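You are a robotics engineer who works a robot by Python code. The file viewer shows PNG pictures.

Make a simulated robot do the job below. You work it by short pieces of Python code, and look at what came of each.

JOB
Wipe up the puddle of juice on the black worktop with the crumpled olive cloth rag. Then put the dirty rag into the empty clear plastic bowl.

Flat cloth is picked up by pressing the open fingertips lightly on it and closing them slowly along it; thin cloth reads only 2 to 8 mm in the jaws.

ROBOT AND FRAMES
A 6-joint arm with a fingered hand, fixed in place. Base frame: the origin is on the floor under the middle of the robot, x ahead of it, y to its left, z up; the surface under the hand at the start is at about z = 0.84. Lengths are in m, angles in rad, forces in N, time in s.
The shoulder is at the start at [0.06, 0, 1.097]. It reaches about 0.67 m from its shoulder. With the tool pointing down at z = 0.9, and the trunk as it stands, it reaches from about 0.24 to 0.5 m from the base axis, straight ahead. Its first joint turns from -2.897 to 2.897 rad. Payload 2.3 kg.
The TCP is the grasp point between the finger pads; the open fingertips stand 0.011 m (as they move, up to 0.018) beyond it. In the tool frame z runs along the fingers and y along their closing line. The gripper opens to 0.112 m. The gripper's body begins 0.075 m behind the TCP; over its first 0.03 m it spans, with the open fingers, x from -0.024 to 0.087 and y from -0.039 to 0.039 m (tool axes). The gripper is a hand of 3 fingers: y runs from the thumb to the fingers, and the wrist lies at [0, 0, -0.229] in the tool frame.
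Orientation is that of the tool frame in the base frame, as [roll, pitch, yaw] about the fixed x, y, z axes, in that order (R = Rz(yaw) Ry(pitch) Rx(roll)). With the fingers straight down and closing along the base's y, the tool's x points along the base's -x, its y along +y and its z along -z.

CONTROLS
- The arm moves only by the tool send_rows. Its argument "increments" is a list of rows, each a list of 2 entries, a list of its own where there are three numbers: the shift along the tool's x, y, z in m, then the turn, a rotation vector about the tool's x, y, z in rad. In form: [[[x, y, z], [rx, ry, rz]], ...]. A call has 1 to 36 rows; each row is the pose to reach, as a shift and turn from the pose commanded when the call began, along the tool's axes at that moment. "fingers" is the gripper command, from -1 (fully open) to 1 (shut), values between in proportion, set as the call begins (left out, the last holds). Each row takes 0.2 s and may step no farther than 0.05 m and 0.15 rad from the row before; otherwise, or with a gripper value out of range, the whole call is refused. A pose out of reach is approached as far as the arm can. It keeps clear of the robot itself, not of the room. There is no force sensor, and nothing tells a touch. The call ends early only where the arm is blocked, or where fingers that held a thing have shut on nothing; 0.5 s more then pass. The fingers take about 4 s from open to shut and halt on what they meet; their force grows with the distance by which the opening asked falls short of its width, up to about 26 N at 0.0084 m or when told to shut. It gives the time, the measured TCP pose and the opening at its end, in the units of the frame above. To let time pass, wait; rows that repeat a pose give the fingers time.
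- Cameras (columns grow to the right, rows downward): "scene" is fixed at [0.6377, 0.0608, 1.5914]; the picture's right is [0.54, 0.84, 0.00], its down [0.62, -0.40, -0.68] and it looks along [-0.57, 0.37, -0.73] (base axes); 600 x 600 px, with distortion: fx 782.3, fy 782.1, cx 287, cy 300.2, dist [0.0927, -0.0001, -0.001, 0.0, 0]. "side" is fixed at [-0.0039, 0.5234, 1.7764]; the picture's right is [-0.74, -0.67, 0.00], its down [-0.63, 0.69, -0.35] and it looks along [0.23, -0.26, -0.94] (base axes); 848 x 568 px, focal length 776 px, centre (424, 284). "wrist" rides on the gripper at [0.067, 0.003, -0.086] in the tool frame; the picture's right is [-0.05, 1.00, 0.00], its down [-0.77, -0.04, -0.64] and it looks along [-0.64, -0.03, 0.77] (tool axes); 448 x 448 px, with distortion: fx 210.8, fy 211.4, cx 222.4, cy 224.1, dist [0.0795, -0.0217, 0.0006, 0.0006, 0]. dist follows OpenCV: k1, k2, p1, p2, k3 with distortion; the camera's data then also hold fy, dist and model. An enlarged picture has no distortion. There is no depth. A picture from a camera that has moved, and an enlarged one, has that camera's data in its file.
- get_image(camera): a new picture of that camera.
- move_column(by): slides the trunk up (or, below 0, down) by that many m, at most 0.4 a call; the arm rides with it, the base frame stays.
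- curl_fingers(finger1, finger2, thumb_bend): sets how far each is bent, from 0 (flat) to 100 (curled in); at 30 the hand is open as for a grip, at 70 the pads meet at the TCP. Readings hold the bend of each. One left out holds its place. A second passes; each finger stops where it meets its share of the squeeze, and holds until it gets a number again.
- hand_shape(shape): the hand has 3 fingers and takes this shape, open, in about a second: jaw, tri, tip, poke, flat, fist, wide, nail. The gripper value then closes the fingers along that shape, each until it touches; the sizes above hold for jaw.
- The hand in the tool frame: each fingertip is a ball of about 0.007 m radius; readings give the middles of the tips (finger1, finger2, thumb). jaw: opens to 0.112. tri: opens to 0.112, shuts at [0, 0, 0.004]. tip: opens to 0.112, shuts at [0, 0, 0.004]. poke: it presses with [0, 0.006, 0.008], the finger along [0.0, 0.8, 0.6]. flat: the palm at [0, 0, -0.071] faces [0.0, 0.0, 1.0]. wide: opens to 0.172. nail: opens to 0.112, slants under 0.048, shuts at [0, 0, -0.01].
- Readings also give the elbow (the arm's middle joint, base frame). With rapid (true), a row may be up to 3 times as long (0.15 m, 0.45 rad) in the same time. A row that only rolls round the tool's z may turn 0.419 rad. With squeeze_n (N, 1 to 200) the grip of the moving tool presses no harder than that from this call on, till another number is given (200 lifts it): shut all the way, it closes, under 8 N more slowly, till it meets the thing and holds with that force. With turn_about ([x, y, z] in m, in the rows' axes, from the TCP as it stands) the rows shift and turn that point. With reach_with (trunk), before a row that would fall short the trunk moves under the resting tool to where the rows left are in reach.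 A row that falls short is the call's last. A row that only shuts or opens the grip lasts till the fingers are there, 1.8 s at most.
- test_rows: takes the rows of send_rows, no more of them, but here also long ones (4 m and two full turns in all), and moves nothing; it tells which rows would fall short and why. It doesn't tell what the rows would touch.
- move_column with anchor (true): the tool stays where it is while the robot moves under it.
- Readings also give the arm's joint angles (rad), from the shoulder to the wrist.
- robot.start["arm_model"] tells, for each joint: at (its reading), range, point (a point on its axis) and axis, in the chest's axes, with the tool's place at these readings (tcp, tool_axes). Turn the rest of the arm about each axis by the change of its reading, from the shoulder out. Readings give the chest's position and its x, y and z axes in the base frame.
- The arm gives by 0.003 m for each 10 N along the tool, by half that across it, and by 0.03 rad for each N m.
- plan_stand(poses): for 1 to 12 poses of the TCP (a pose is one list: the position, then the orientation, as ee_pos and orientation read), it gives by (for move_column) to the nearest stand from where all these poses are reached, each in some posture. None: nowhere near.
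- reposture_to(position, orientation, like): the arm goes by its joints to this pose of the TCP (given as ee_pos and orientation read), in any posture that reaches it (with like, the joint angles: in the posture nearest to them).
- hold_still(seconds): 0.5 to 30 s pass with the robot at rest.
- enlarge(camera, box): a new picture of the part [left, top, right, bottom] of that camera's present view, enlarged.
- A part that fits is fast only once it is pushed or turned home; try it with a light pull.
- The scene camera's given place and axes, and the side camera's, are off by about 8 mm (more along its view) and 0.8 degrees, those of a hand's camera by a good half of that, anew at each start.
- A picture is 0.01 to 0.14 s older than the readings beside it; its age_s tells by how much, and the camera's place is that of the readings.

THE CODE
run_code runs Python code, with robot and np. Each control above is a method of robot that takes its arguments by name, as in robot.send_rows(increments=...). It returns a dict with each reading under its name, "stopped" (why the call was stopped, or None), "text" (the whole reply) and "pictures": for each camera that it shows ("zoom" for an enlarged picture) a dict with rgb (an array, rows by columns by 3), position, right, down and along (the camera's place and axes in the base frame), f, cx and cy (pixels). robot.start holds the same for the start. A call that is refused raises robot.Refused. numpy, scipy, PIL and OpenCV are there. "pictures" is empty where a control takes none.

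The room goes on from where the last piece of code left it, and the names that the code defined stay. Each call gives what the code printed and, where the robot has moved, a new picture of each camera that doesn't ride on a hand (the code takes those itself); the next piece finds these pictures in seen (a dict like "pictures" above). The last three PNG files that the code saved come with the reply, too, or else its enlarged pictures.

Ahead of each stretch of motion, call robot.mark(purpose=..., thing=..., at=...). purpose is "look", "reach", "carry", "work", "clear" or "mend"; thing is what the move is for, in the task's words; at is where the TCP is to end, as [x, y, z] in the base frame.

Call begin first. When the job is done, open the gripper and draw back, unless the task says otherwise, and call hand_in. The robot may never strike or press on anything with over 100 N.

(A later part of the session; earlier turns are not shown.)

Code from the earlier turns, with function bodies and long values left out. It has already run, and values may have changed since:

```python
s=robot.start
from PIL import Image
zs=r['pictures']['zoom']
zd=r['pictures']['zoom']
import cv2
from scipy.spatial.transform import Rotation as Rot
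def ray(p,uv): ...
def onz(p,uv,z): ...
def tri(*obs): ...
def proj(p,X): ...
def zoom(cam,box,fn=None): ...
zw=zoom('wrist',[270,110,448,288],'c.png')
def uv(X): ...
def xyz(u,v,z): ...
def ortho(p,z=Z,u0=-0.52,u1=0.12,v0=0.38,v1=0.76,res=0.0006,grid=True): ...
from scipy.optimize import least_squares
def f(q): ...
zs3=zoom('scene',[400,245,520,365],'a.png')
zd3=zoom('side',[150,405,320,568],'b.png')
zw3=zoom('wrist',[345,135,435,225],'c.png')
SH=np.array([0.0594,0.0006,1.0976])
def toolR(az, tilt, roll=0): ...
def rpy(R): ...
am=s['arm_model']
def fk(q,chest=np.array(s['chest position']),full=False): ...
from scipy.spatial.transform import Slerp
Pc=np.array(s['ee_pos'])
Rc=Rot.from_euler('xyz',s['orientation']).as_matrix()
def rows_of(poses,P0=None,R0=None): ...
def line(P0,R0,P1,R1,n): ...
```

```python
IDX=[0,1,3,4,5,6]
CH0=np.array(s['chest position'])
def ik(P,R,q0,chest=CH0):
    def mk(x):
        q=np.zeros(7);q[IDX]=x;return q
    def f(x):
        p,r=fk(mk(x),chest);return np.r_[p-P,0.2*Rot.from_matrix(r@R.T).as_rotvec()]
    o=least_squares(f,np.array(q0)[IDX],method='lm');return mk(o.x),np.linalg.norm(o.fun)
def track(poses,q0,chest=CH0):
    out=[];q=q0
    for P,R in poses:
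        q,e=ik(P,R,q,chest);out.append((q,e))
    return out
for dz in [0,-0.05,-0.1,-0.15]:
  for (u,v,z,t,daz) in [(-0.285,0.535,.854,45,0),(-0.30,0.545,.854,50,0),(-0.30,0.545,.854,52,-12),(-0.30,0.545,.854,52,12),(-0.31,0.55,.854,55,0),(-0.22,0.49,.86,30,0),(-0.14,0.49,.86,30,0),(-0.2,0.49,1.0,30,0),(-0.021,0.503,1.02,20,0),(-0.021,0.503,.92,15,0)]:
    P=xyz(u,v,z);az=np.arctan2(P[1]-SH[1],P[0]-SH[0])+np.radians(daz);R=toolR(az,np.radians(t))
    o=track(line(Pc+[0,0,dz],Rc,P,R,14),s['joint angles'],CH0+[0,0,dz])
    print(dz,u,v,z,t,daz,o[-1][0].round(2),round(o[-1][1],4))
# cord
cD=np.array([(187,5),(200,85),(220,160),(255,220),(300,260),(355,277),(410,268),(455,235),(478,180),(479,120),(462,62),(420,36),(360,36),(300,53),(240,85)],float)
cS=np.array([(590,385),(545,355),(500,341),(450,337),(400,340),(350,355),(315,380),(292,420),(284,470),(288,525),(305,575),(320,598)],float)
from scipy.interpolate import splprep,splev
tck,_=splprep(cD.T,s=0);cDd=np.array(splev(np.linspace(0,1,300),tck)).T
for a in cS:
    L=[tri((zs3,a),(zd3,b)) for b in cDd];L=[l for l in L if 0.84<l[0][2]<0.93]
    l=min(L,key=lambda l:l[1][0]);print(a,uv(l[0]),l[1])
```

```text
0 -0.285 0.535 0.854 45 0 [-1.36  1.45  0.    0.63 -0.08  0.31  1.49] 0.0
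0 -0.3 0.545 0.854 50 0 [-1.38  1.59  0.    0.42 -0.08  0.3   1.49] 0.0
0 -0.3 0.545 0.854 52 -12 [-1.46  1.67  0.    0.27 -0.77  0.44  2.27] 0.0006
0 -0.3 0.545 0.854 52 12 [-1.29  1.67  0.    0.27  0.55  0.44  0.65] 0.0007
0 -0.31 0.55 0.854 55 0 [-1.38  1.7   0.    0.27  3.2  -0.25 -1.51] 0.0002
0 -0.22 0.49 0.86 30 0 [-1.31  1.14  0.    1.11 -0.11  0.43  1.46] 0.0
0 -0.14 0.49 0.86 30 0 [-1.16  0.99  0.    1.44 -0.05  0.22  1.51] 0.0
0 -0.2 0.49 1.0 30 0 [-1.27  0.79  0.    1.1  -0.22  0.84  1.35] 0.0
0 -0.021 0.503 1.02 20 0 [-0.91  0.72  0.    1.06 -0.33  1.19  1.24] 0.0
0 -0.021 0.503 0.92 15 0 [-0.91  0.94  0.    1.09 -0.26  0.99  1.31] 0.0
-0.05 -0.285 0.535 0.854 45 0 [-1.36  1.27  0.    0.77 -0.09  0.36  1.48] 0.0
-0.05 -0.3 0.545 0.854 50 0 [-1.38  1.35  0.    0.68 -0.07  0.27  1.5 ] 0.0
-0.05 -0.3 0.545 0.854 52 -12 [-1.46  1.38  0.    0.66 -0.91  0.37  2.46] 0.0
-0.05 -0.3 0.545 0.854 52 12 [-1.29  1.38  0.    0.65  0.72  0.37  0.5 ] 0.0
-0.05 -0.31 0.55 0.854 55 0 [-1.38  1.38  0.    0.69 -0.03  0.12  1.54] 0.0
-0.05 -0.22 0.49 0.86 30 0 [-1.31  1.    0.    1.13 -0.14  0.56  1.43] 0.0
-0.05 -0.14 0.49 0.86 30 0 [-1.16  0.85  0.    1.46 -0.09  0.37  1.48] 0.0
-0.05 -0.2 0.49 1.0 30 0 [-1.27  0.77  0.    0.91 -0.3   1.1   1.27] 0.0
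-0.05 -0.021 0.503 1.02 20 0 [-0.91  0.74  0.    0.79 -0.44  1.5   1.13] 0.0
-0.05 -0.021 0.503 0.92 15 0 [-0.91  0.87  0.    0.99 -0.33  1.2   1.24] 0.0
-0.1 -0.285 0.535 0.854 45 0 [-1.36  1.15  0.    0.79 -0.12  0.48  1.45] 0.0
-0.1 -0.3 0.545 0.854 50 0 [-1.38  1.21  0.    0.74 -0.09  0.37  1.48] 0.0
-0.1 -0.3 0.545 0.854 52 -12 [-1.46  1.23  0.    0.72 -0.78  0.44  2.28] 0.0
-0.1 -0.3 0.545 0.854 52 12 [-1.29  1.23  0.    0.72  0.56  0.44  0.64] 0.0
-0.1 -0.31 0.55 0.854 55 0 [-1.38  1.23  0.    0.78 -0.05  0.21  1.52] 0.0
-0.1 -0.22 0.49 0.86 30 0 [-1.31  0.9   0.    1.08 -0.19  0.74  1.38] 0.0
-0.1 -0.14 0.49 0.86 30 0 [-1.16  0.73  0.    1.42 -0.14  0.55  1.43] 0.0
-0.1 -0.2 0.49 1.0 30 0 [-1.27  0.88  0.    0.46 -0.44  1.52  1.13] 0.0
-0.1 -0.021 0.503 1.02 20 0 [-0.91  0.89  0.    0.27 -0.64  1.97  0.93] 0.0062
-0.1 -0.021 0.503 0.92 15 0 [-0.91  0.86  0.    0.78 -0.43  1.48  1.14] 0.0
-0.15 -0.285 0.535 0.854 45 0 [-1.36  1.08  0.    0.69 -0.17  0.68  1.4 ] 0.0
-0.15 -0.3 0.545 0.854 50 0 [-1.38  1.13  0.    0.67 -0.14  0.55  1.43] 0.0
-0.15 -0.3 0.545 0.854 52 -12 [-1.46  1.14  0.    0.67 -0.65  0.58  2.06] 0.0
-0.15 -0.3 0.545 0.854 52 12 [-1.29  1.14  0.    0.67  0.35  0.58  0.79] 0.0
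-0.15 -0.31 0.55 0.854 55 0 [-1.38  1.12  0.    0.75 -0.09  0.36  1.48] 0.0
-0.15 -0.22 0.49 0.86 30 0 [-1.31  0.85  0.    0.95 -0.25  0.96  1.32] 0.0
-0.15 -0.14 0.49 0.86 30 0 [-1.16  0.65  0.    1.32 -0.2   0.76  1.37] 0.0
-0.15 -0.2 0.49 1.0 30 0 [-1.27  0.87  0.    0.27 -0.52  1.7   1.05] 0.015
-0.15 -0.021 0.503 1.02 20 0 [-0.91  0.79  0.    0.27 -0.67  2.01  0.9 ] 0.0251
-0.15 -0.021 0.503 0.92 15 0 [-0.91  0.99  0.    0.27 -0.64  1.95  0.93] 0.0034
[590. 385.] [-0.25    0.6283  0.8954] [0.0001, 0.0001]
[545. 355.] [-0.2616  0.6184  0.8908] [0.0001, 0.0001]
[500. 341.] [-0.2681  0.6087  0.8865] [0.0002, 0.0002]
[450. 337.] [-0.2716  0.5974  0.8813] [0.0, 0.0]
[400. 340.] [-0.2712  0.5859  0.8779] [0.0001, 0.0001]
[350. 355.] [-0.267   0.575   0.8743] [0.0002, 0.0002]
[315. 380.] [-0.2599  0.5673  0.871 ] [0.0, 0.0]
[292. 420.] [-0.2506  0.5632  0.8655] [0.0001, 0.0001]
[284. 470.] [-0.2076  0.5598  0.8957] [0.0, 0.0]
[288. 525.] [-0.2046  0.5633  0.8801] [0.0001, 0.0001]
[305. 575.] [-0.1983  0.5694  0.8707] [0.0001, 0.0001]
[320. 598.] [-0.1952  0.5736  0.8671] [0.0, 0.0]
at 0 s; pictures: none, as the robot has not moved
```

```python
def radial(P): return np.arctan2(P[1]-SH[1],P[0]-SH[0])
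G=xyz(-0.32,0.543,0.855);RG=toolR(radial(G),np.radians(53),np.radians(-6))
print('tips z',[(G+RG@np.array(t))[2].round(4) for t in [[.01,.037,.01],[-.01,.037,.01],[0,-.037,.01]]])
PRE=G-0.035*RG[:,2]+[0,0,0.045]
robot.mark(purpose='reach',thing='olive cloth rag',at=G.tolist())
r=robot.move_column(by=-0.10);print(r['text'])
Pc=Pc+[0,0,-0.10];last=r
def ease(P0,R0,P1,R1,n,bump=np.zeros(3)):
    sl=Slerp([0,1],Rot.from_matrix([R0,R1]));out=[]
    for k in range(1,n+1):
        x=k/n;a=0.5*x+0.5*(x*x*(3-2*x))
        out.append((P0+(P1-P0)*a+np.array(bump)*4*a*(1-a),sl(min(a,1)).as_matrix()))
    return out
path=ease(Pc,Rc,PRE,RG,19,[0,0,0.02])
for (q,e),(P,R) in zip(track(path,r['joint angles'],np.array(r['chest position'])),path): print(uv(P),q.round(2),round(e,4))
print(robot.test_rows(increments=rows_of(path+line(PRE,RG,G,RG,5)))['text'])
```

```text
tips z [np.float64(0.86), np.float64(0.8441), np.float64(0.8459)]
clock: 1.8
ee_pos: [-0.0149, 0.2375, 1.1092]
orientation: [3.141, 0.0, 3.141]
gripper_width: 0.112
shape: jaw
bend: [30.0, 30.0, 30.0]
fingertips: [[0.01, 0.0618, 0.0044], [-0.0106, 0.0623, 0.0056], [0.0002, -0.0633, 0.0038]]
joint angles: [-1.871, 0.187, 0.0, 0.92, -1.203, 2.761, -0.902]
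elbow: [0.0373, 0.0697, 1.2192]
trunk travel left (down, up): [-0.352, 0.238]
chest position: [-0.0011, 0.0009, 0.998]
chest axes: [[1.0, 0.0, 0.0018], [0.0, 1.0, -0.0012], [-0.0018, 0.0012, 1.0]]
[-0.1835  0.1662  1.1054] [-1.84  0.19  0.    0.94 -1.06  2.62 -0.76] 0.0
[-0.1882  0.18    1.101 ] [-1.79  0.19  0.    0.97 -0.94  2.48 -0.63] 0.0
[-0.1937  0.1962  1.0956] [-1.74  0.19  0.    1.01 -0.81  2.33 -0.51] 0.0
[-0.1999  0.2145  1.0891] [-1.68  0.19  0.    1.05 -0.7   2.18 -0.39] 0.0
[-0.2067  0.2345  1.0815] [-1.63  0.19  0.    1.09 -0.58  2.03 -0.27] 0.0
[-0.2139  0.2559  1.0729] [-1.58  0.2   0.    1.14 -0.48  1.87 -0.16] 0.0
[-0.2216  0.2785  1.0632] [-1.53  0.22  0.    1.19 -0.38  1.71 -0.05] 0.0
[-0.2295  0.3019  1.0525] [-1.49  0.24  0.    1.23 -0.28  1.54  0.07] 0.0
[-0.2376  0.3257  1.041 ] [-1.46  0.27  0.    1.28 -0.19  1.37  0.18] 0.0
[-0.2458  0.3497  1.0286] [-1.43  0.31  0.    1.31 -0.11  1.21  0.28] 0.0
[-0.2539  0.3736  1.0157] [-1.41  0.36  0.    1.34 -0.04  1.05  0.39] 0.0
[-0.2618  0.397   1.0023] [-1.4   0.42  0.    1.35  0.03  0.89  0.5 ] 0.0
[-0.2694  0.4195  0.9888] [-1.39  0.48  0.    1.34  0.08  0.75  0.6 ] 0.0
[-0.2767  0.441   0.9754] [-1.39  0.55  0.    1.32  0.12  0.62  0.71] 0.0
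[-0.2835  0.461   0.9624] [-1.39  0.63  0.    1.29  0.14  0.51  0.83] 0.0
[-0.2897  0.4793  0.9501] [-1.4   0.71  0.    1.24  0.13  0.42  0.96] 0.0
[-0.2952  0.4955  0.9389] [-1.4   0.79  0.    1.18  0.08  0.36  1.11] 0.0
[-0.2999  0.5093  0.9291] [-1.4   0.86  0.    1.11  0.    0.32  1.26] 0.0
[-0.3036  0.5203  0.9211] [-1.41  0.92  0.    1.04 -0.09  0.29  1.41] 0.0
every row is in reach
fingertips at the last pose, as now bent (base frame): [[0.225, 0.613, 0.866], [0.225, 0.601, 0.85], [0.101, 0.619, 0.848]]
at 2 s; pictures: scene, side
```

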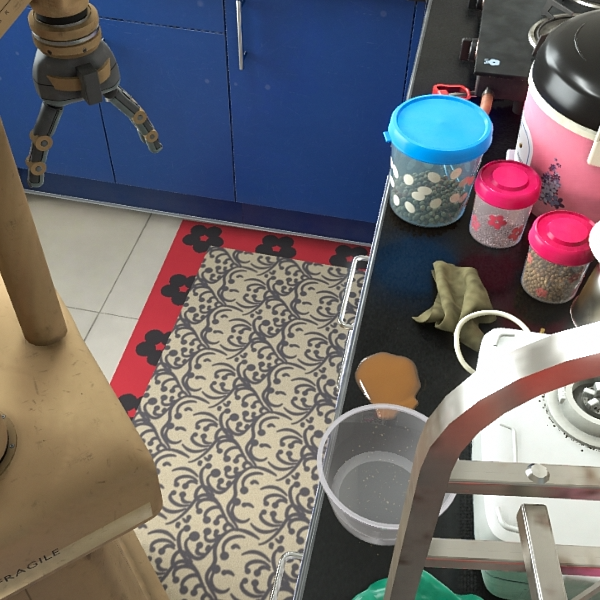

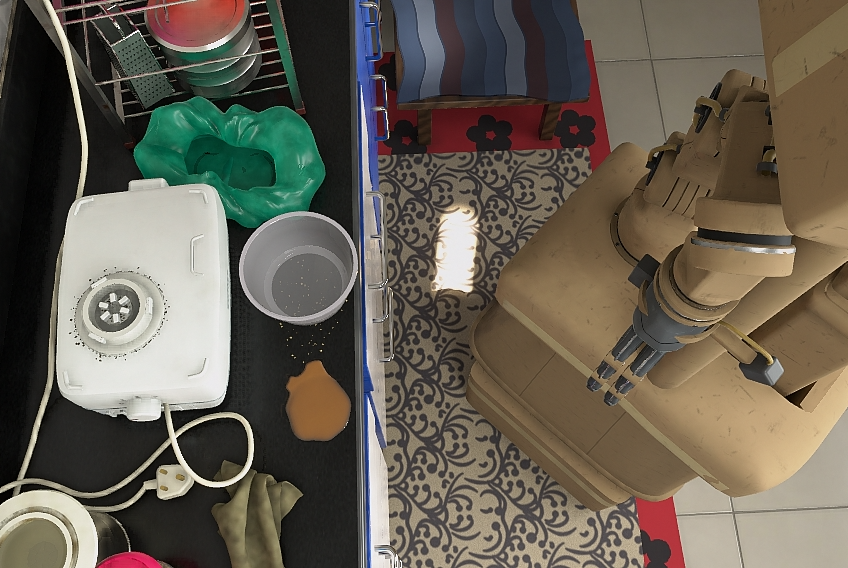

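```python
def go(path,**kw):
    global Pc,Rc,last
    r=robot.send_rows(increments=rows_of(path),**kw);last=r
    Pc,Rc=path[-1][0].copy(),path[-1][1].copy()
    Pm=np.array(r['ee_pos']);Rm=Rot.from_euler('xyz',r['orientation']).as_matrix()
    print(r['text']);print('stopped',r['stopped'],'cmd',uv(Pc),'meas',uv(Pm),'rot err',Rot.from_matrix(Rc.T@Rm).as_rotvec())
    print('tips',uv(Pm+np.array(r['fingertips'])@Rm.T))
    return r
W1=robot.get_image(camera='wrist')['pictures']['wrist']
r=go(path,fingers=-0.2)
W2=robot.get_image(camera='wrist')['pictures']['wrist']
Image.fromarray(W2['rgb']).resize((896,896),Image.LANCZOS).save('c.png')
zs4=zoom('scene',[320,190,540,410],'a.png')
zd4=zoom('side',[170,368,400,568],'b.png')
```

```text
clock: 6.7
ee_pos: [0.1591, 0.5798, 0.923]
orientation: [3.003, -0.918, 1.582]
gripper_width: 0.0672
shape: jaw
bend: [46.0, 46.0, 46.0]
fingertips: [[0.0103, 0.0397, 0.0041], [-0.0093, 0.0404, 0.0045], [0.0, -0.0416, 0.0044]]
joint angles: [-1.398, 0.899, 0.0, 1.08, -0.037, 0.269, 1.365]
elbow: [0.0941, 0.1965, 1.118]
joints allow a turn about the tool's z of: [1.571, -4.363]
trunk travel left (down, up): [-0.352, 0.238]
chest position: [0.0, 0.002, 0.9977]
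chest axes: [[1.0, 0.0, 0.0014], [0.0, 1.0, -0.0019], [-0.0014, 0.0019, 1.0]]
stopped None cmd [-0.3036  0.5203  0.9211] meas [-0.3006  0.5207  0.923 ] rot err [ 0.0025  0.0006 -0.0025]
tips [[-0.2765  0.553   0.932 ]
 [-0.2676  0.5454  0.9163]
 [-0.3345  0.4971  0.9169]]
at 7 s; pictures: scene, side, c.png, a.png, b.png
```

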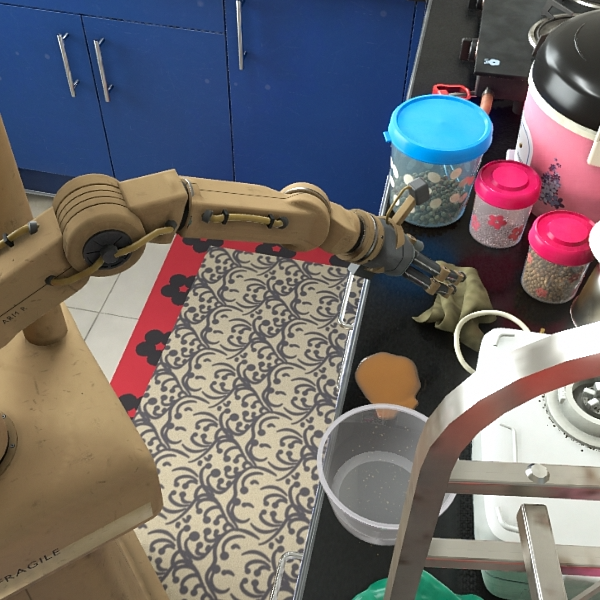

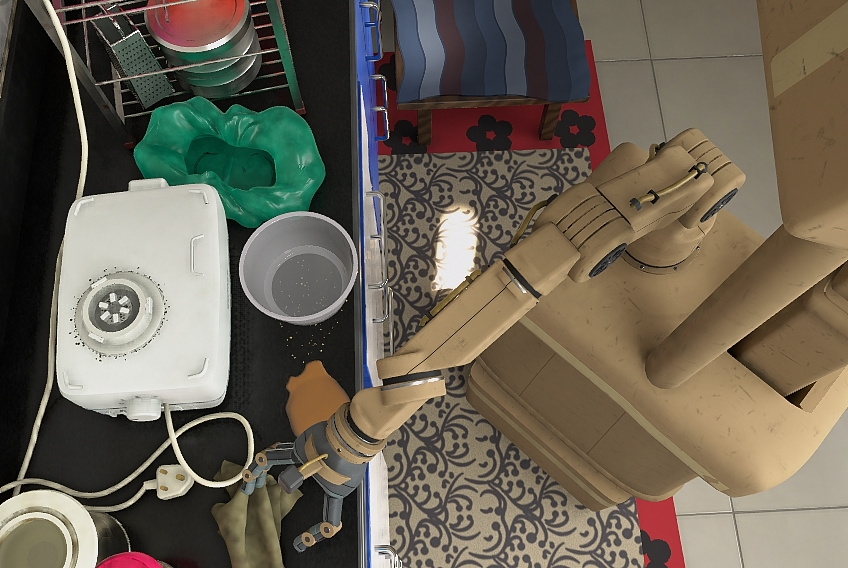

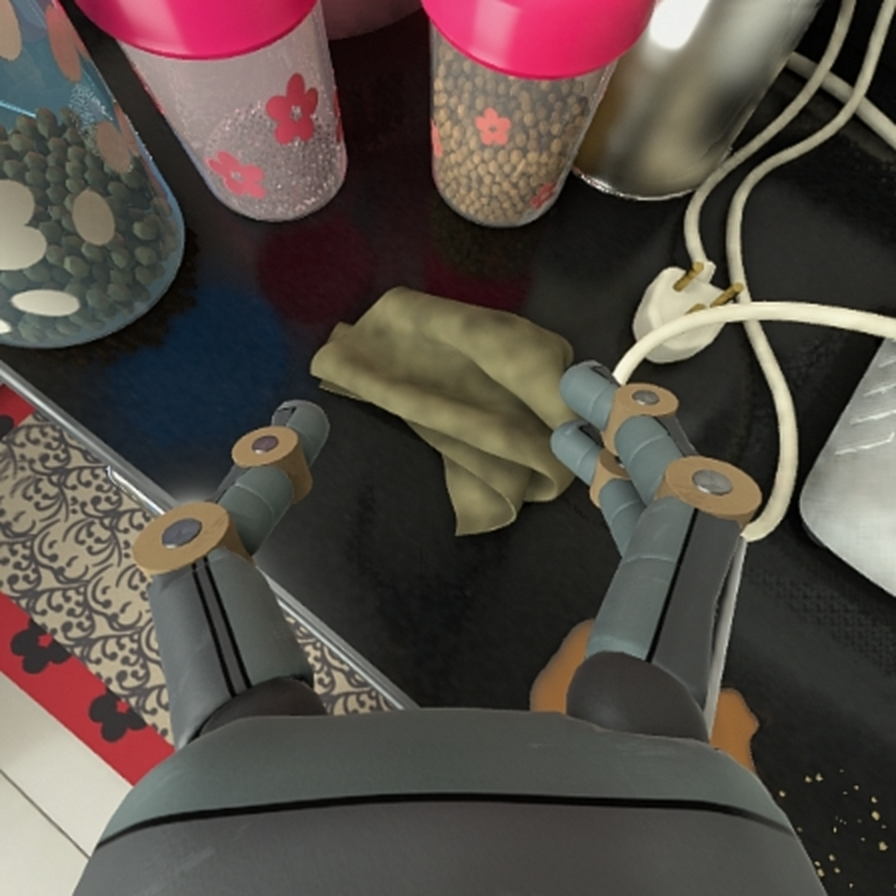

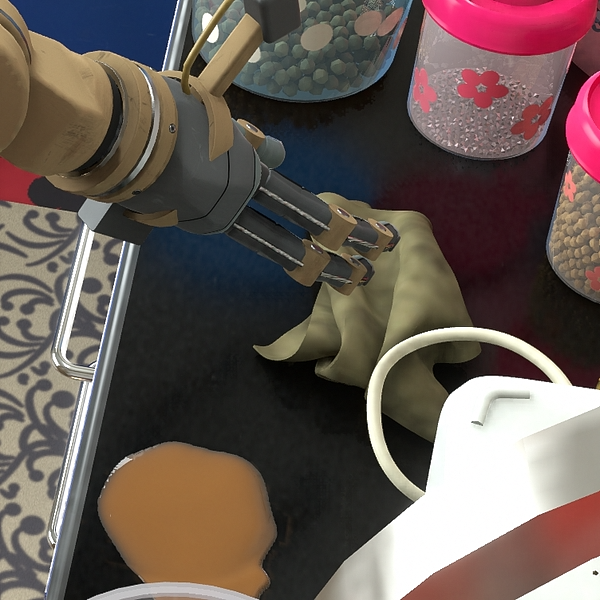

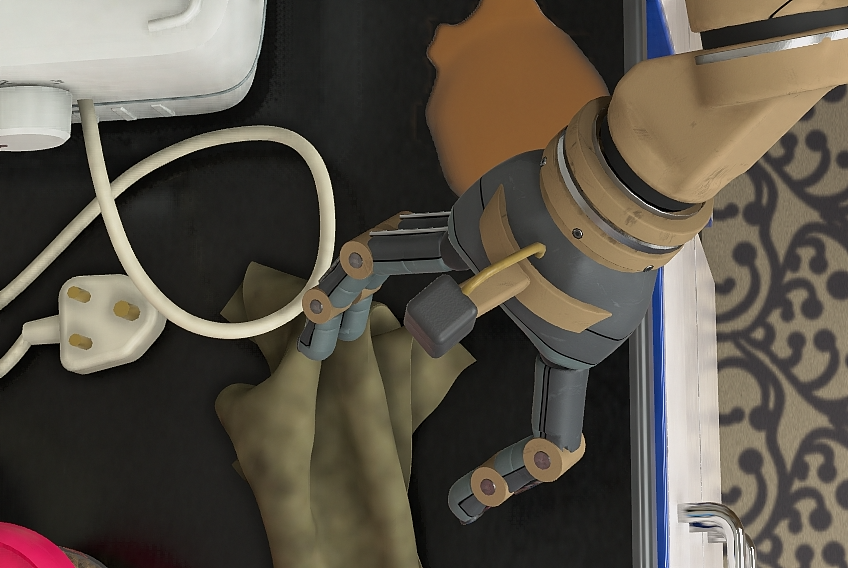

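```python
def tips(r):
    Pm=np.array(r['ee_pos']);Rm=Rot.from_euler('xyz',r['orientation']).as_matrix();return Pm+np.array(r['fingertips'])@Rm.T
T2=tips(last);r2=last
def mark(p,pts,rad=0.007,fn=None,col=(255,0,0),im=None):
    im=p['rgb'].copy() if im is None else im
    for X,a in zip(pts,proj(p,pts)):
        d=(X-p['position'])@p['along'];cv2.circle(im,(int(a[0]*16),int(a[1]*16)),int(16*rad*p['f']/d),col,1,cv2.LINE_AA,4)
    if fn: Image.fromarray(im).save(fn)
    return im
zs5=zoom('scene',[390,225,500,335]);zd5=zoom('side',[215,440,345,560]);zw5=zoom('wrist',[120,90,400,370])
mark(zs5,T2,fn='a.png');mark(zd5,T2,fn='b.png');mark(zw5,T2,fn='c.png')
print(proj(zs5,T2),proj(zd5,T2),proj(zw5,T2),sep='\n')
```

```text
[[381.7577 270.5436]
 [332.2232 344.2371]
 [144.784  104.5672]]
[[249.6317 199.2425]
 [299.353  165.4981]
 [505.7209 463.2197]]
[[303.0814 161.1833]
 [293.0394 211.6244]
 [ 42.3397 199.0699]]
at 7 s; pictures: a.png, b.png, c.png
```

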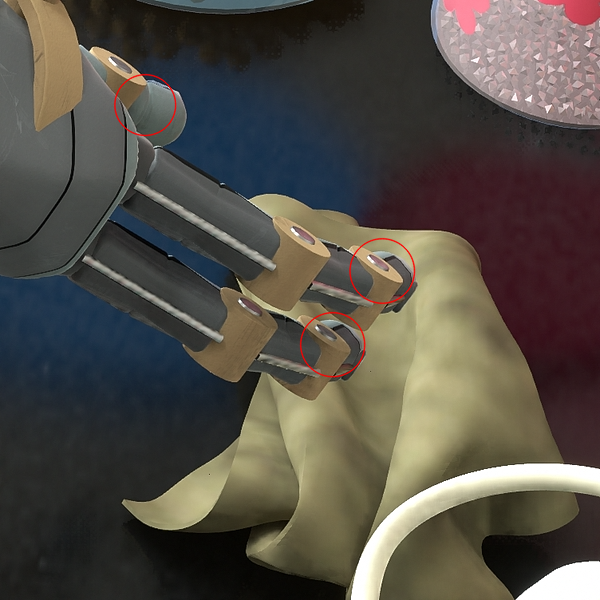

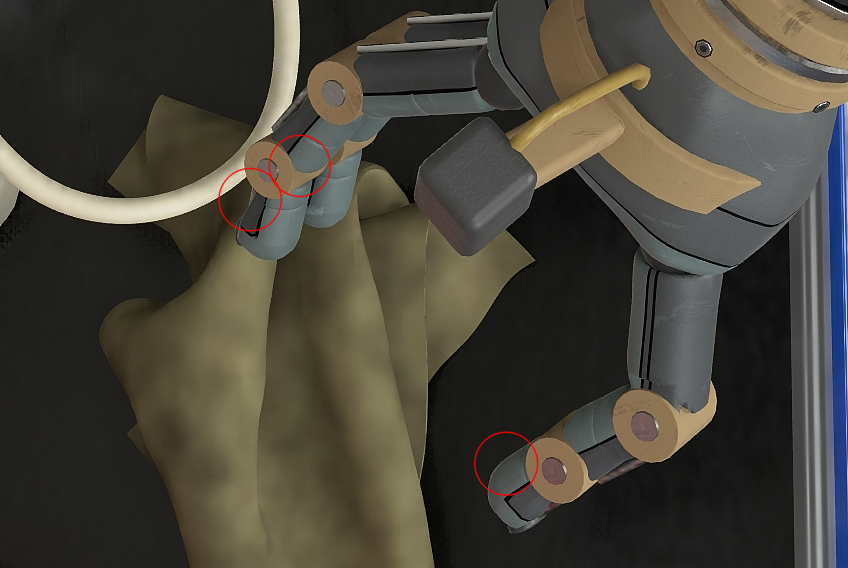

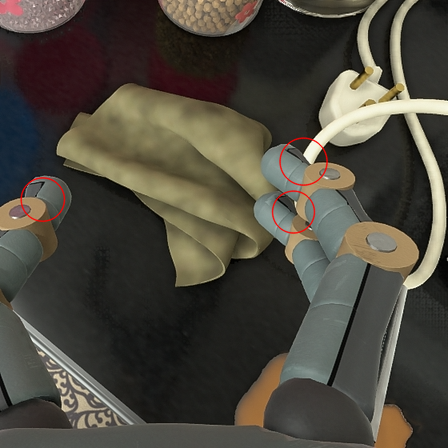

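```python
def corr(p,x):
    q=dict(p);B=np.stack([p['right'],p['down'],p['along']],1)
    q['position']=p['position']+B@x[:3];B2=B@Rot.from_rotvec(x[3:6]).as_matrix()
    q['right'],q['down'],q['along']=B2.T;return q
known=[(T2[0],[(0,zs5,(386,280)),(1,zd5,(269,231)),(2,zw5,(285,167))]),(T2[1],[(0,zs5,(337,348)),(1,zd5,(323,200)),(2,zw5,(274,213))]),(T2[2],[(0,zs5,(156,114)),(1,zd5,(517,497)),(2,zw5,(48,198))])]
feat=dict(tip=[(0,zs3,(64,359)),(1,zd3,(662,315)),(2,zw3,(82,206)),(2,zw5,(176,286))],
 far=[(0,zs3,(160,125)),(2,zw3,(311,80)),(2,zw5,(64,165))],
 lobe=[(0,zs,(247,460)),(1,zd,(494,117)),(2,zw,(118,265))],
 lobe2=[(0,zs,(165,499)),(1,zd,(558,76)),(2,zw,(83,258))],
 pin=[(1,zd3,(226,248)),(2,zw5,(399,89)),(2,zw3,(231,438))],
 pin2=[(1,zd3,(170,287)),(2,zw5,(371,70))])
sig=np.r_[[.005,.005,.009],[.009]*3,[.005,.005,.009],[.009]*3,[.003,.003,.006],[.006]*3]
def ba():
    names=list(feat)
    X0=np.array([tri(*[(p,a) for c,p,a in feat[n]])[0] for n in names])
    def res(x):
        out=list(x[:18]/sig)
        def add(X,obs,sg):
            for c,p,a in obs:
                o,d=ray(corr(p,x[6*c:6*c+6]),a);e=(X-o)-d*((X-o)@d);out.extend(e/sg)
        for X,obs in known: add(X,obs,0.0015)
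        for i,n in enumerate(names): add(x[18+3*i:21+3*i],feat[n],0.0012)
        return np.array(out)
    o=least_squares(res,np.r_[np.zeros(18),X0.ravel()],diff_step=None,x_scale=0.005)
    cov=np.linalg.inv(o.jac.T@o.jac)
    print(o.x[:18].reshape(3,6),o.cost)
    for i,n in enumerate(names): print(n,uv(o.x[18+3*i:21+3*i]),np.sqrt(cov[20+3*i,20+3*i]).round(4))
    return o.x[:18].reshape(3,6)
CX=ba()
cs=lambda p:corr(p,CX[0]);cd=lambda p:corr(p,CX[1]);cw=lambda p:corr(p,CX[2])
cord=[]
for a in cS[:8]:
    L=[tri((cs(zs3),a),(cd(zd3),b)) for b in cDd[:200]];L=[l for l in L if 0.84<l[0][2]<0.93]
    l=min(L,key=lambda l:l[1][0]);print(a,uv(l[0]),l[1]);cord.append(l[0])
cord=np.array(cord)
kw=dict(u0=-0.42,u1=-0.05,v0=0.42,v1=0.66,res=0.0004)
for p,fn in((cs(zs),'a.png'),(cd(zd),'b.png'),(cw(W2),'c.png')): Image.fromarray(ortho(p,z=0.838,**kw)).save(fn)
```

```text
[[-0.0041  0.0017 -0.0163  0.0036 -0.0009  0.0066]
 [-0.0023 -0.001   0.0004  0.0075 -0.0016 -0.0007]
 [ 0.0014 -0.0018 -0.0086 -0.0161  0.0049  0.0064]] 34.053448202166706
tip [-0.2759  0.5053  0.847 ] 0.002
far [-0.3683  0.521   0.8463] 0.0023
lobe [-0.1356  0.5234  0.8492] 0.0023
lobe2 [-0.1131  0.491   0.8424] 0.0025
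pin [-0.2568  0.6331  0.9022] 0.0028
pin2 [-0.264   0.6606  0.8746] 0.0039
[590. 385.] [-0.2472  0.6276  0.8974] [0.0, 0.0]
[545. 355.] [-0.2569  0.6173  0.8952] [0.0002, 0.0002]
[500. 341.] [-0.2626  0.6072  0.8917] [0.0002, 0.0002]
[450. 337.] [-0.265   0.5954  0.8878] [0.0001, 0.0001]
[400. 340.] [-0.2636  0.5839  0.8856] [0.0, 0.0]
[350. 355.] [-0.2579  0.5725  0.8836] [0.0001, 0.0001]
[315. 380.] [-0.2484  0.5645  0.8829] [0.0001, 0.0001]
[292. 420.] [-0.2335  0.5599  0.8837] [0.0, 0.0]
at 7 s; pictures: a.png, b.png, c.png
```

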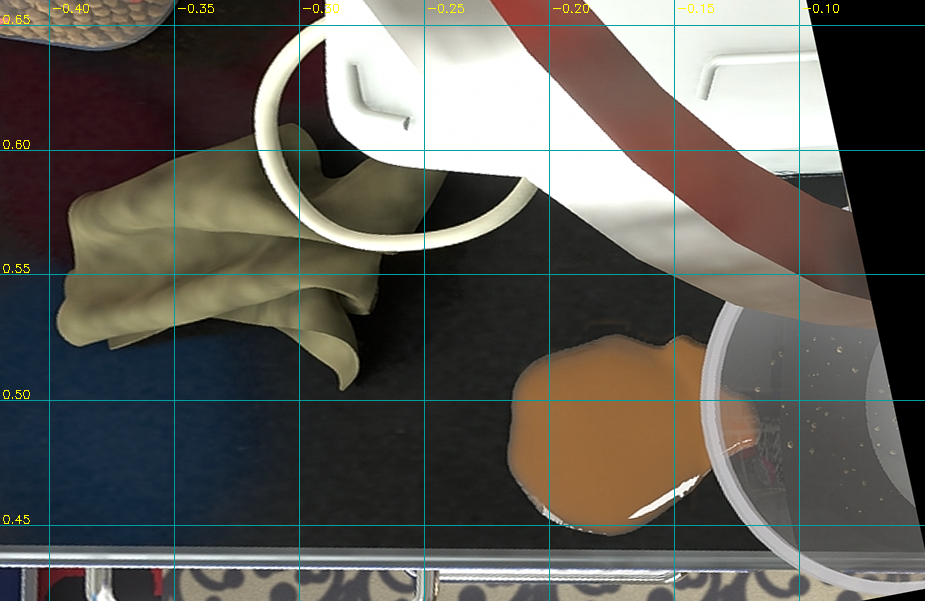

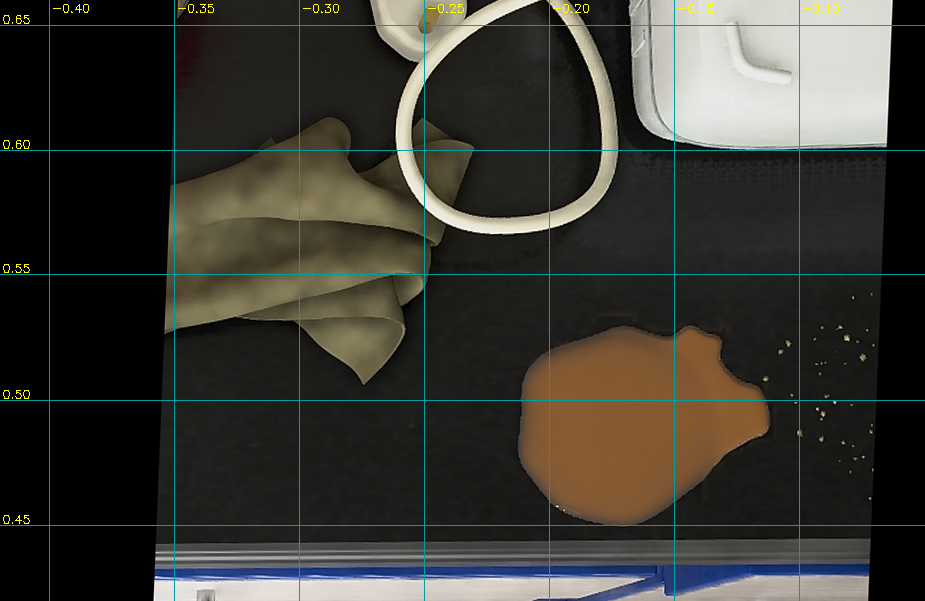

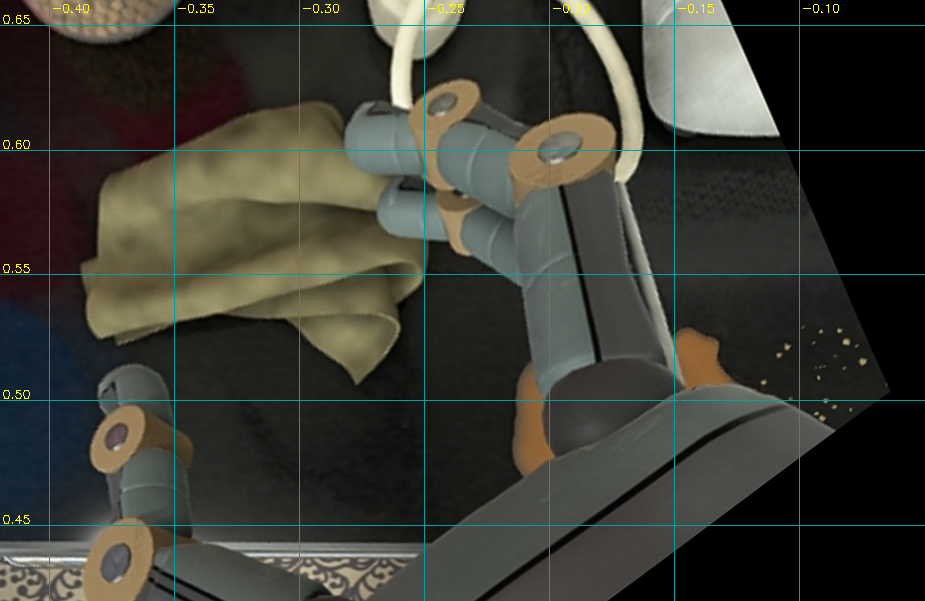

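```python
feat.pop('pin');feat.pop('pin2');feat.pop('lobe');feat.pop('lobe2')
zs6=zoom('scene',[335,390,435,490]);zd6=zoom('side',[260,300,360,400]);zw6=zoom('wrist',[348,338,448,438])
kw2=dict(u0=-0.16,u1=-0.05,v0=0.46,v1=0.55,res=0.00015,grid=False)
ims=[ortho(p,z=0.843,**kw2) for p in (cs(zs6),cd(zd6),cw(zw6),cw(zw))]
Image.fromarray(np.vstack([np.hstack(ims[:2]),np.hstack(ims[2:])])).save('a.png');print(ims[0].shape)
```

```text
(601, 734, 3)
at 7 s; pictures: a.png
```

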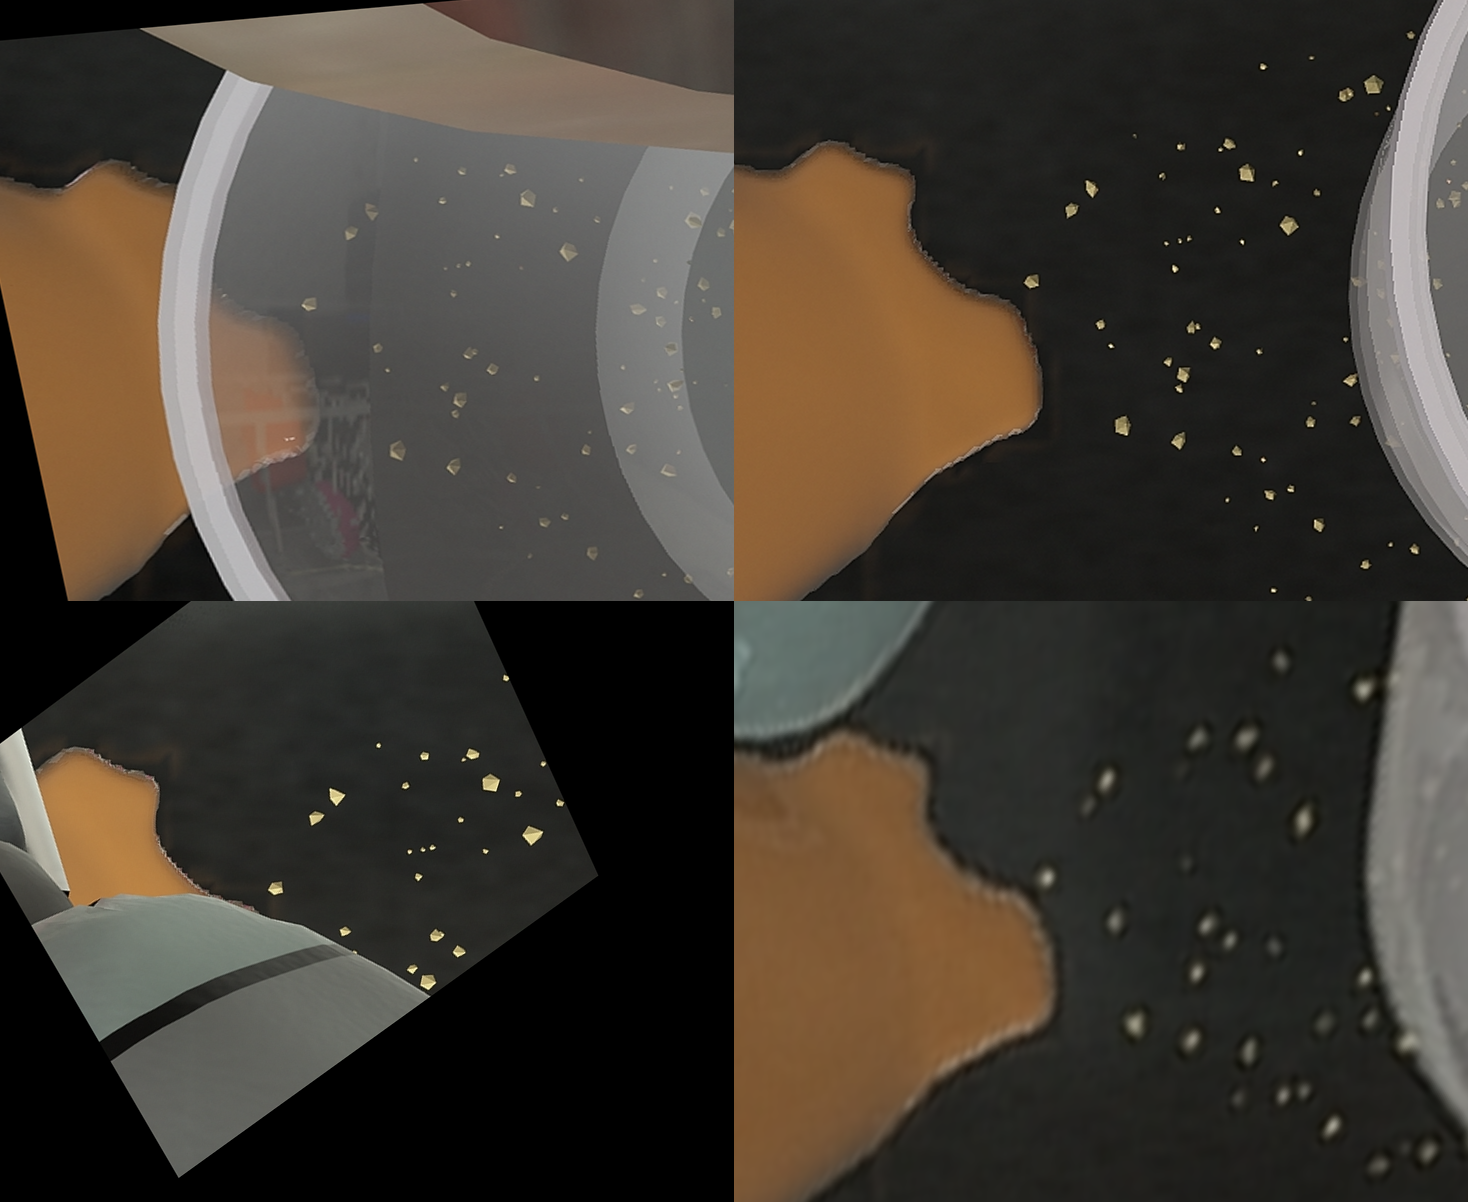

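```python
views=[(0,zs6,cs(zs6),(0,0)),(1,zd6,cd(zd6),(734,0)),(2,zw6,cw(zw6),(0,601)),(2,zw,cw(zw),(734,601))]
def crumb(pts):
    out=[]
    for (c,p,pc,off),a in zip(views,pts):
        if a is None: continue
        X=xyz(-0.16+(a[0]-off[0])*0.00015,0.55-(a[1]-off[1])*0.00015,0.843);out.append((c,p,tuple(proj(pc,X)[0])))
    return out
feat['c1']=crumb([(310,304),(1031,281),(276,888),(1046,877)])
feat['c2']=crumb([(569,252),(1289,225),(532,835),(1303,820)])
feat['c3']=crumb([(372,211),(1091,188),(336,796),(1107,779)])
feat['c4']=crumb([(592,552),(1319,524),None,(1332,1126)])
CX=ba()
for n,obs in feat.items():
    print(n,tri(*[(corr(p,CX[c]),a) for c,p,a in obs])[1])
for X,obs in known: print(tri(*[(corr(p,CX[c]),a) for c,p,a in obs])[0]-X, tri(*[(p,a) for c,p,a in obs[:2]])[0]-X)
for n in ['c1','c2','c3','c4','tip']: print(n,uv(tri(*[(p,a) for c,p,a in feat[n][:2]])[0]))
```

```text
[[-0.0014  0.0008 -0.0116  0.0005 -0.0019 -0.0056]
 [-0.0017 -0.0027 -0.001   0.0043 -0.0007  0.0057]
 [ 0.0013 -0.0006 -0.0109 -0.0098  0.0047  0.0029]] 8.554453722472688
tip [-0.2772  0.5057  0.8448] 0.002
far [-0.3718  0.5213  0.8424] 0.0023
c1 [-0.1156  0.5073  0.8413] 0.0022
c2 [-0.077   0.5155  0.8415] 0.0022
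c3 [-0.1066  0.5213  0.8415] 0.0022
c4 [-0.0726  0.4703  0.8414] 0.0025
tip [0.0003, 0.0002, 0.0004, 0.0004]
far [0.0004, 0.0008, 0.0005]
c1 [0.0002, 0.0002, 0.0001, 0.0003]
c2 [0.0002, 0.0002, 0.0001, 0.0002]
c3 [0.0002, 0.0001, 0.0002, 0.0001]
c4 [0.0005, 0.0003, 0.0006]
[ 0.0002 -0.0005 -0.0008] [-0.0046  0.0042 -0.0093]
[-0.001  -0.0004 -0.0006] [-0.0058  0.0043 -0.0089]
[ 0.0003  0.0009 -0.0009] [-0.0044  0.0056 -0.0094]
c1 [-0.1219  0.5066  0.8347]
c2 [-0.0832  0.5147  0.8351]
c3 [-0.1129  0.5206  0.8346]
c4 [-0.079   0.4697  0.8358]
tip [-0.2838  0.505   0.8372]
at 7 s; pictures: none, as the robot has not moved
```

```python
ZT=0.841
Pm=np.array(r2['ee_pos']);Rm=Rot.from_euler('xyz',r2['orientation']).as_matrix()
kn=[]
for a,b in [((378,262),(267,168)),((303,236),(335,92))]:
    X=tri((cs(zs5),a),(cd(zd5),b));kn.append(Rm.T@(X[0]-Pm));print(kn[-1],X[1])
cord=[]
for a in cS[:8]:
    L=[tri((cs(zs3),a),(cd(zd3),b)) for b in cDd[:200]];L=[l for l in L if 0.84<l[0][2]<0.93]
    l=min(L,key=lambda l:l[1][0]);print(a,uv(l[0]),l[1]);cord.append(l[0])
cord=np.array(cord)
hand=np.array([[x,k[1],k[2]] for k in kn+[np.array([0,.04,.004]),(kn[0]+kn[1])/2] for x in (-.015,-.005,.005,.015)])
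for u,v in [(-0.32,0.543),(-0.315,0.543),(-0.32,0.548),(-0.317,0.547)]:
    G=xyz(u,v,0.857);RG=toolR(radial(G),np.radians(53),np.radians(-6))
    cl=[np.min(np.linalg.norm((P+hand@R.T)[:,None]-cord[None],axis=2)).round(4) for P,R in line(Pc,Rc,G,RG,6)]
    print(u,v,cl,np.linalg.norm(G-0.229*RG[:,2]-SH-[0,0,-.1]))
G=xyz(-0.319,0.547,0.857);RG=toolR(radial(G),np.radians(53),np.radians(-6))
TT=G+np.array(r2['fingertips'])@RG.T;print(uv(TT))
mark(cs(zs3),TT,fn='a.png');mark(cd(zd3),TT,fn='b.png');mark(cw(zw5),TT,fn='c.png')
print(robot.test_rows(increments=rows_of(ease(Pc,Rc,G,RG,7)))['text'])
```

```text
[ 0.0159  0.0481 -0.013 ] [0.0, 0.0]
[ 0.016   0.0485 -0.0408] [0.0003, 0.0003]
[590. 385.] [-0.2466  0.6277  0.9004] [0.0001, 0.0001]
[545. 355.] [-0.2571  0.6175  0.8971] [0.0, 0.0]
[500. 341.] [-0.2628  0.6074  0.8934] [0.0001, 0.0001]
[450. 337.] [-0.2652  0.5962  0.8894] [0.0002, 0.0002]
[400. 340.] [-0.2639  0.5842  0.8867] [0.0002, 0.0002]
[350. 355.] [-0.2583  0.573   0.8845] [0.0001, 0.0001]
[315. 380.] [-0.2502  0.5657  0.8824] [0.0001, 0.0001]
[292. 420.] [-0.2371  0.5612  0.8811] [0.0, 0.0]
-0.32 0.543 [np.float64(0.0335), np.float64(0.0284), np.float64(0.0229), np.float64(0.0208), np.float64(0.0205), np.float64(0.0206)] 0.434281762560925
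-0.315 0.543 [np.float64(0.033), np.float64(0.0276), np.float64(0.0218), np.float64(0.0191), np.float64(0.0169), np.float64(0.0177)] 0.4313678608466772
-0.32 0.548 [np.float64(0.0329), np.float64(0.0271), np.float64(0.021), np.float64(0.0182), np.float64(0.0189), np.float64(0.0175)] 0.43834205693304173
-0.317 0.547 [np.float64(0.0328), np.float64(0.0268), np.float64(0.0206), np.float64(0.0177), np.float64(0.0168), np.float64(0.016)] 0.4357865330337173
[[-0.2947  0.579   0.866 ]
 [-0.2858  0.5714  0.8503]
 [-0.3532  0.5237  0.8509]]
every row is in reach
fingertips at the last pose, as now bent (base frame): [[0.207, 0.616, 0.867], [0.207, 0.604, 0.851], [0.127, 0.619, 0.852]]
at 7 s; pictures: scene, side, a.png, b.png, c.png
```

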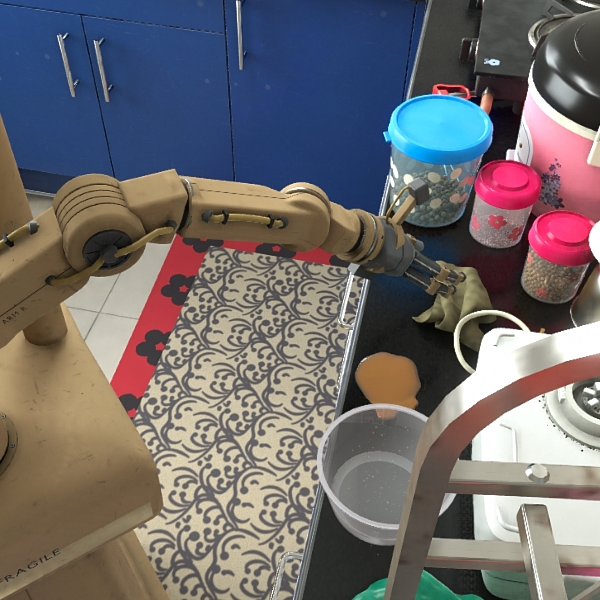

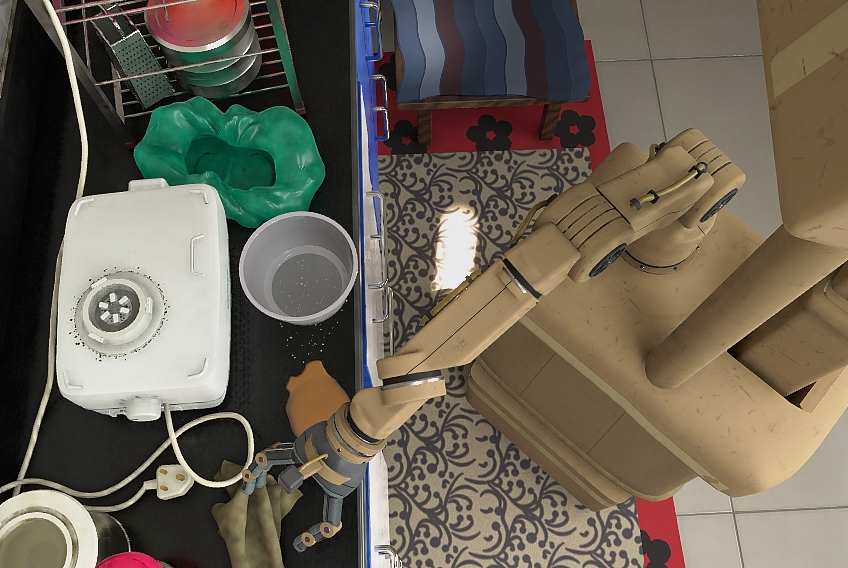

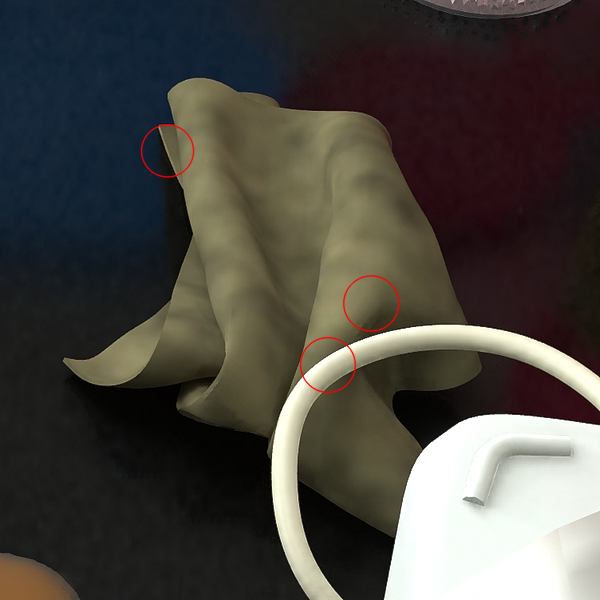

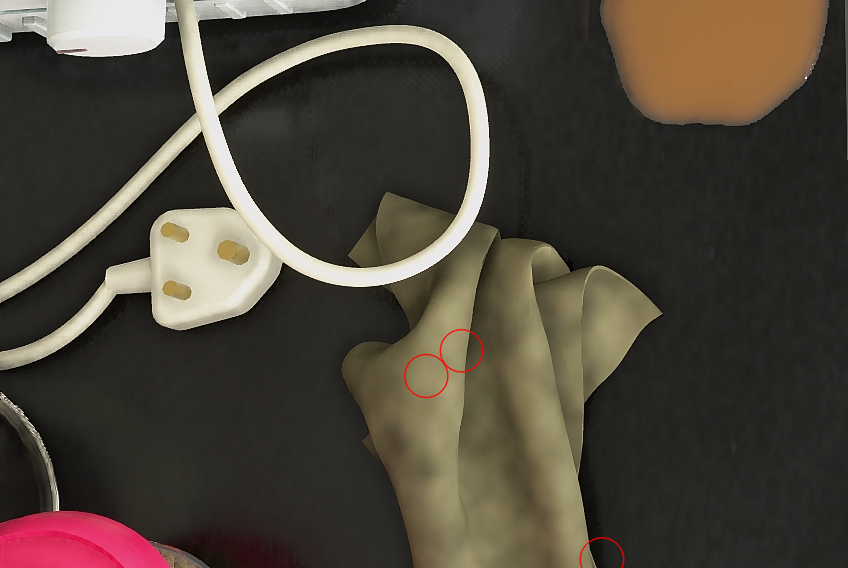

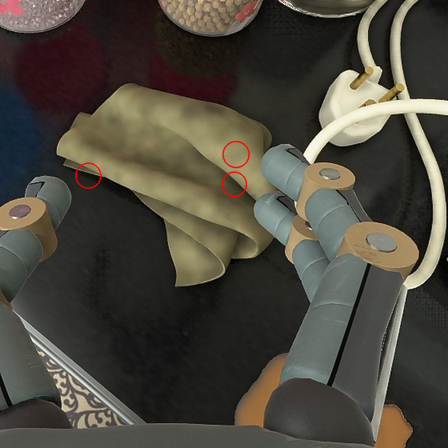

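```python
G=xyz(-0.322,0.546,0.856);RG=toolR(radial(G),np.radians(53),np.radians(-6))
robot.mark(purpose='reach',thing='olive cloth rag',at=G.tolist())
r=go(ease(Pc,Rc,G,RG,7,[0,0.005,0.004]))
def look(sb=[320,220,540,440],db=[170,348,400,568]):
    global Wn,Sn,Dn
    Wn=robot.get_image(camera='wrist')['pictures']['wrist']
    Sn=zoom('scene',sb,'a.png');Dn=zoom('side',db,'b.png')
    Image.fromarray(Wn['rgb']).resize((896,896),Image.LANCZOS).save('c.png')
look()
```

```text
clock: 8.5
ee_pos: [0.1652, 0.6131, 0.8571]
orientation: [2.999, -0.919, 1.584]
gripper_width: 0.0672
shape: jaw
bend: [46.0, 46.0, 46.0]
fingertips: [[0.0103, 0.0397, 0.0041], [-0.0093, 0.0404, 0.0045], [0.0, -0.0416, 0.0044]]
joint angles: [-1.396, 1.281, 0.0, 0.623, -0.065, 0.356, 1.346]
elbow: [0.1009, 0.2278, 1.0352]
joints allow a turn about the tool's z of: [1.571, -4.363]
trunk travel left (down, up): [-0.352, 0.238]
chest position: [-0.0001, 0.0019, 0.9978]
chest axes: [[1.0, 0.0, 0.0015], [0.0, 1.0, -0.0018], [-0.0015, 0.0018, 1.0]]
stopped None cmd [-0.322  0.546  0.856] meas [-0.3199  0.5485  0.8571] rot err [ 0.0003  0.0017 -0.0036]
tips [[-0.2959  0.5807  0.8662]
 [-0.287   0.5731  0.8505]
 [-0.354   0.5249  0.8509]]
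at 9 s; pictures: scene, side, a.png, b.png, c.png
```

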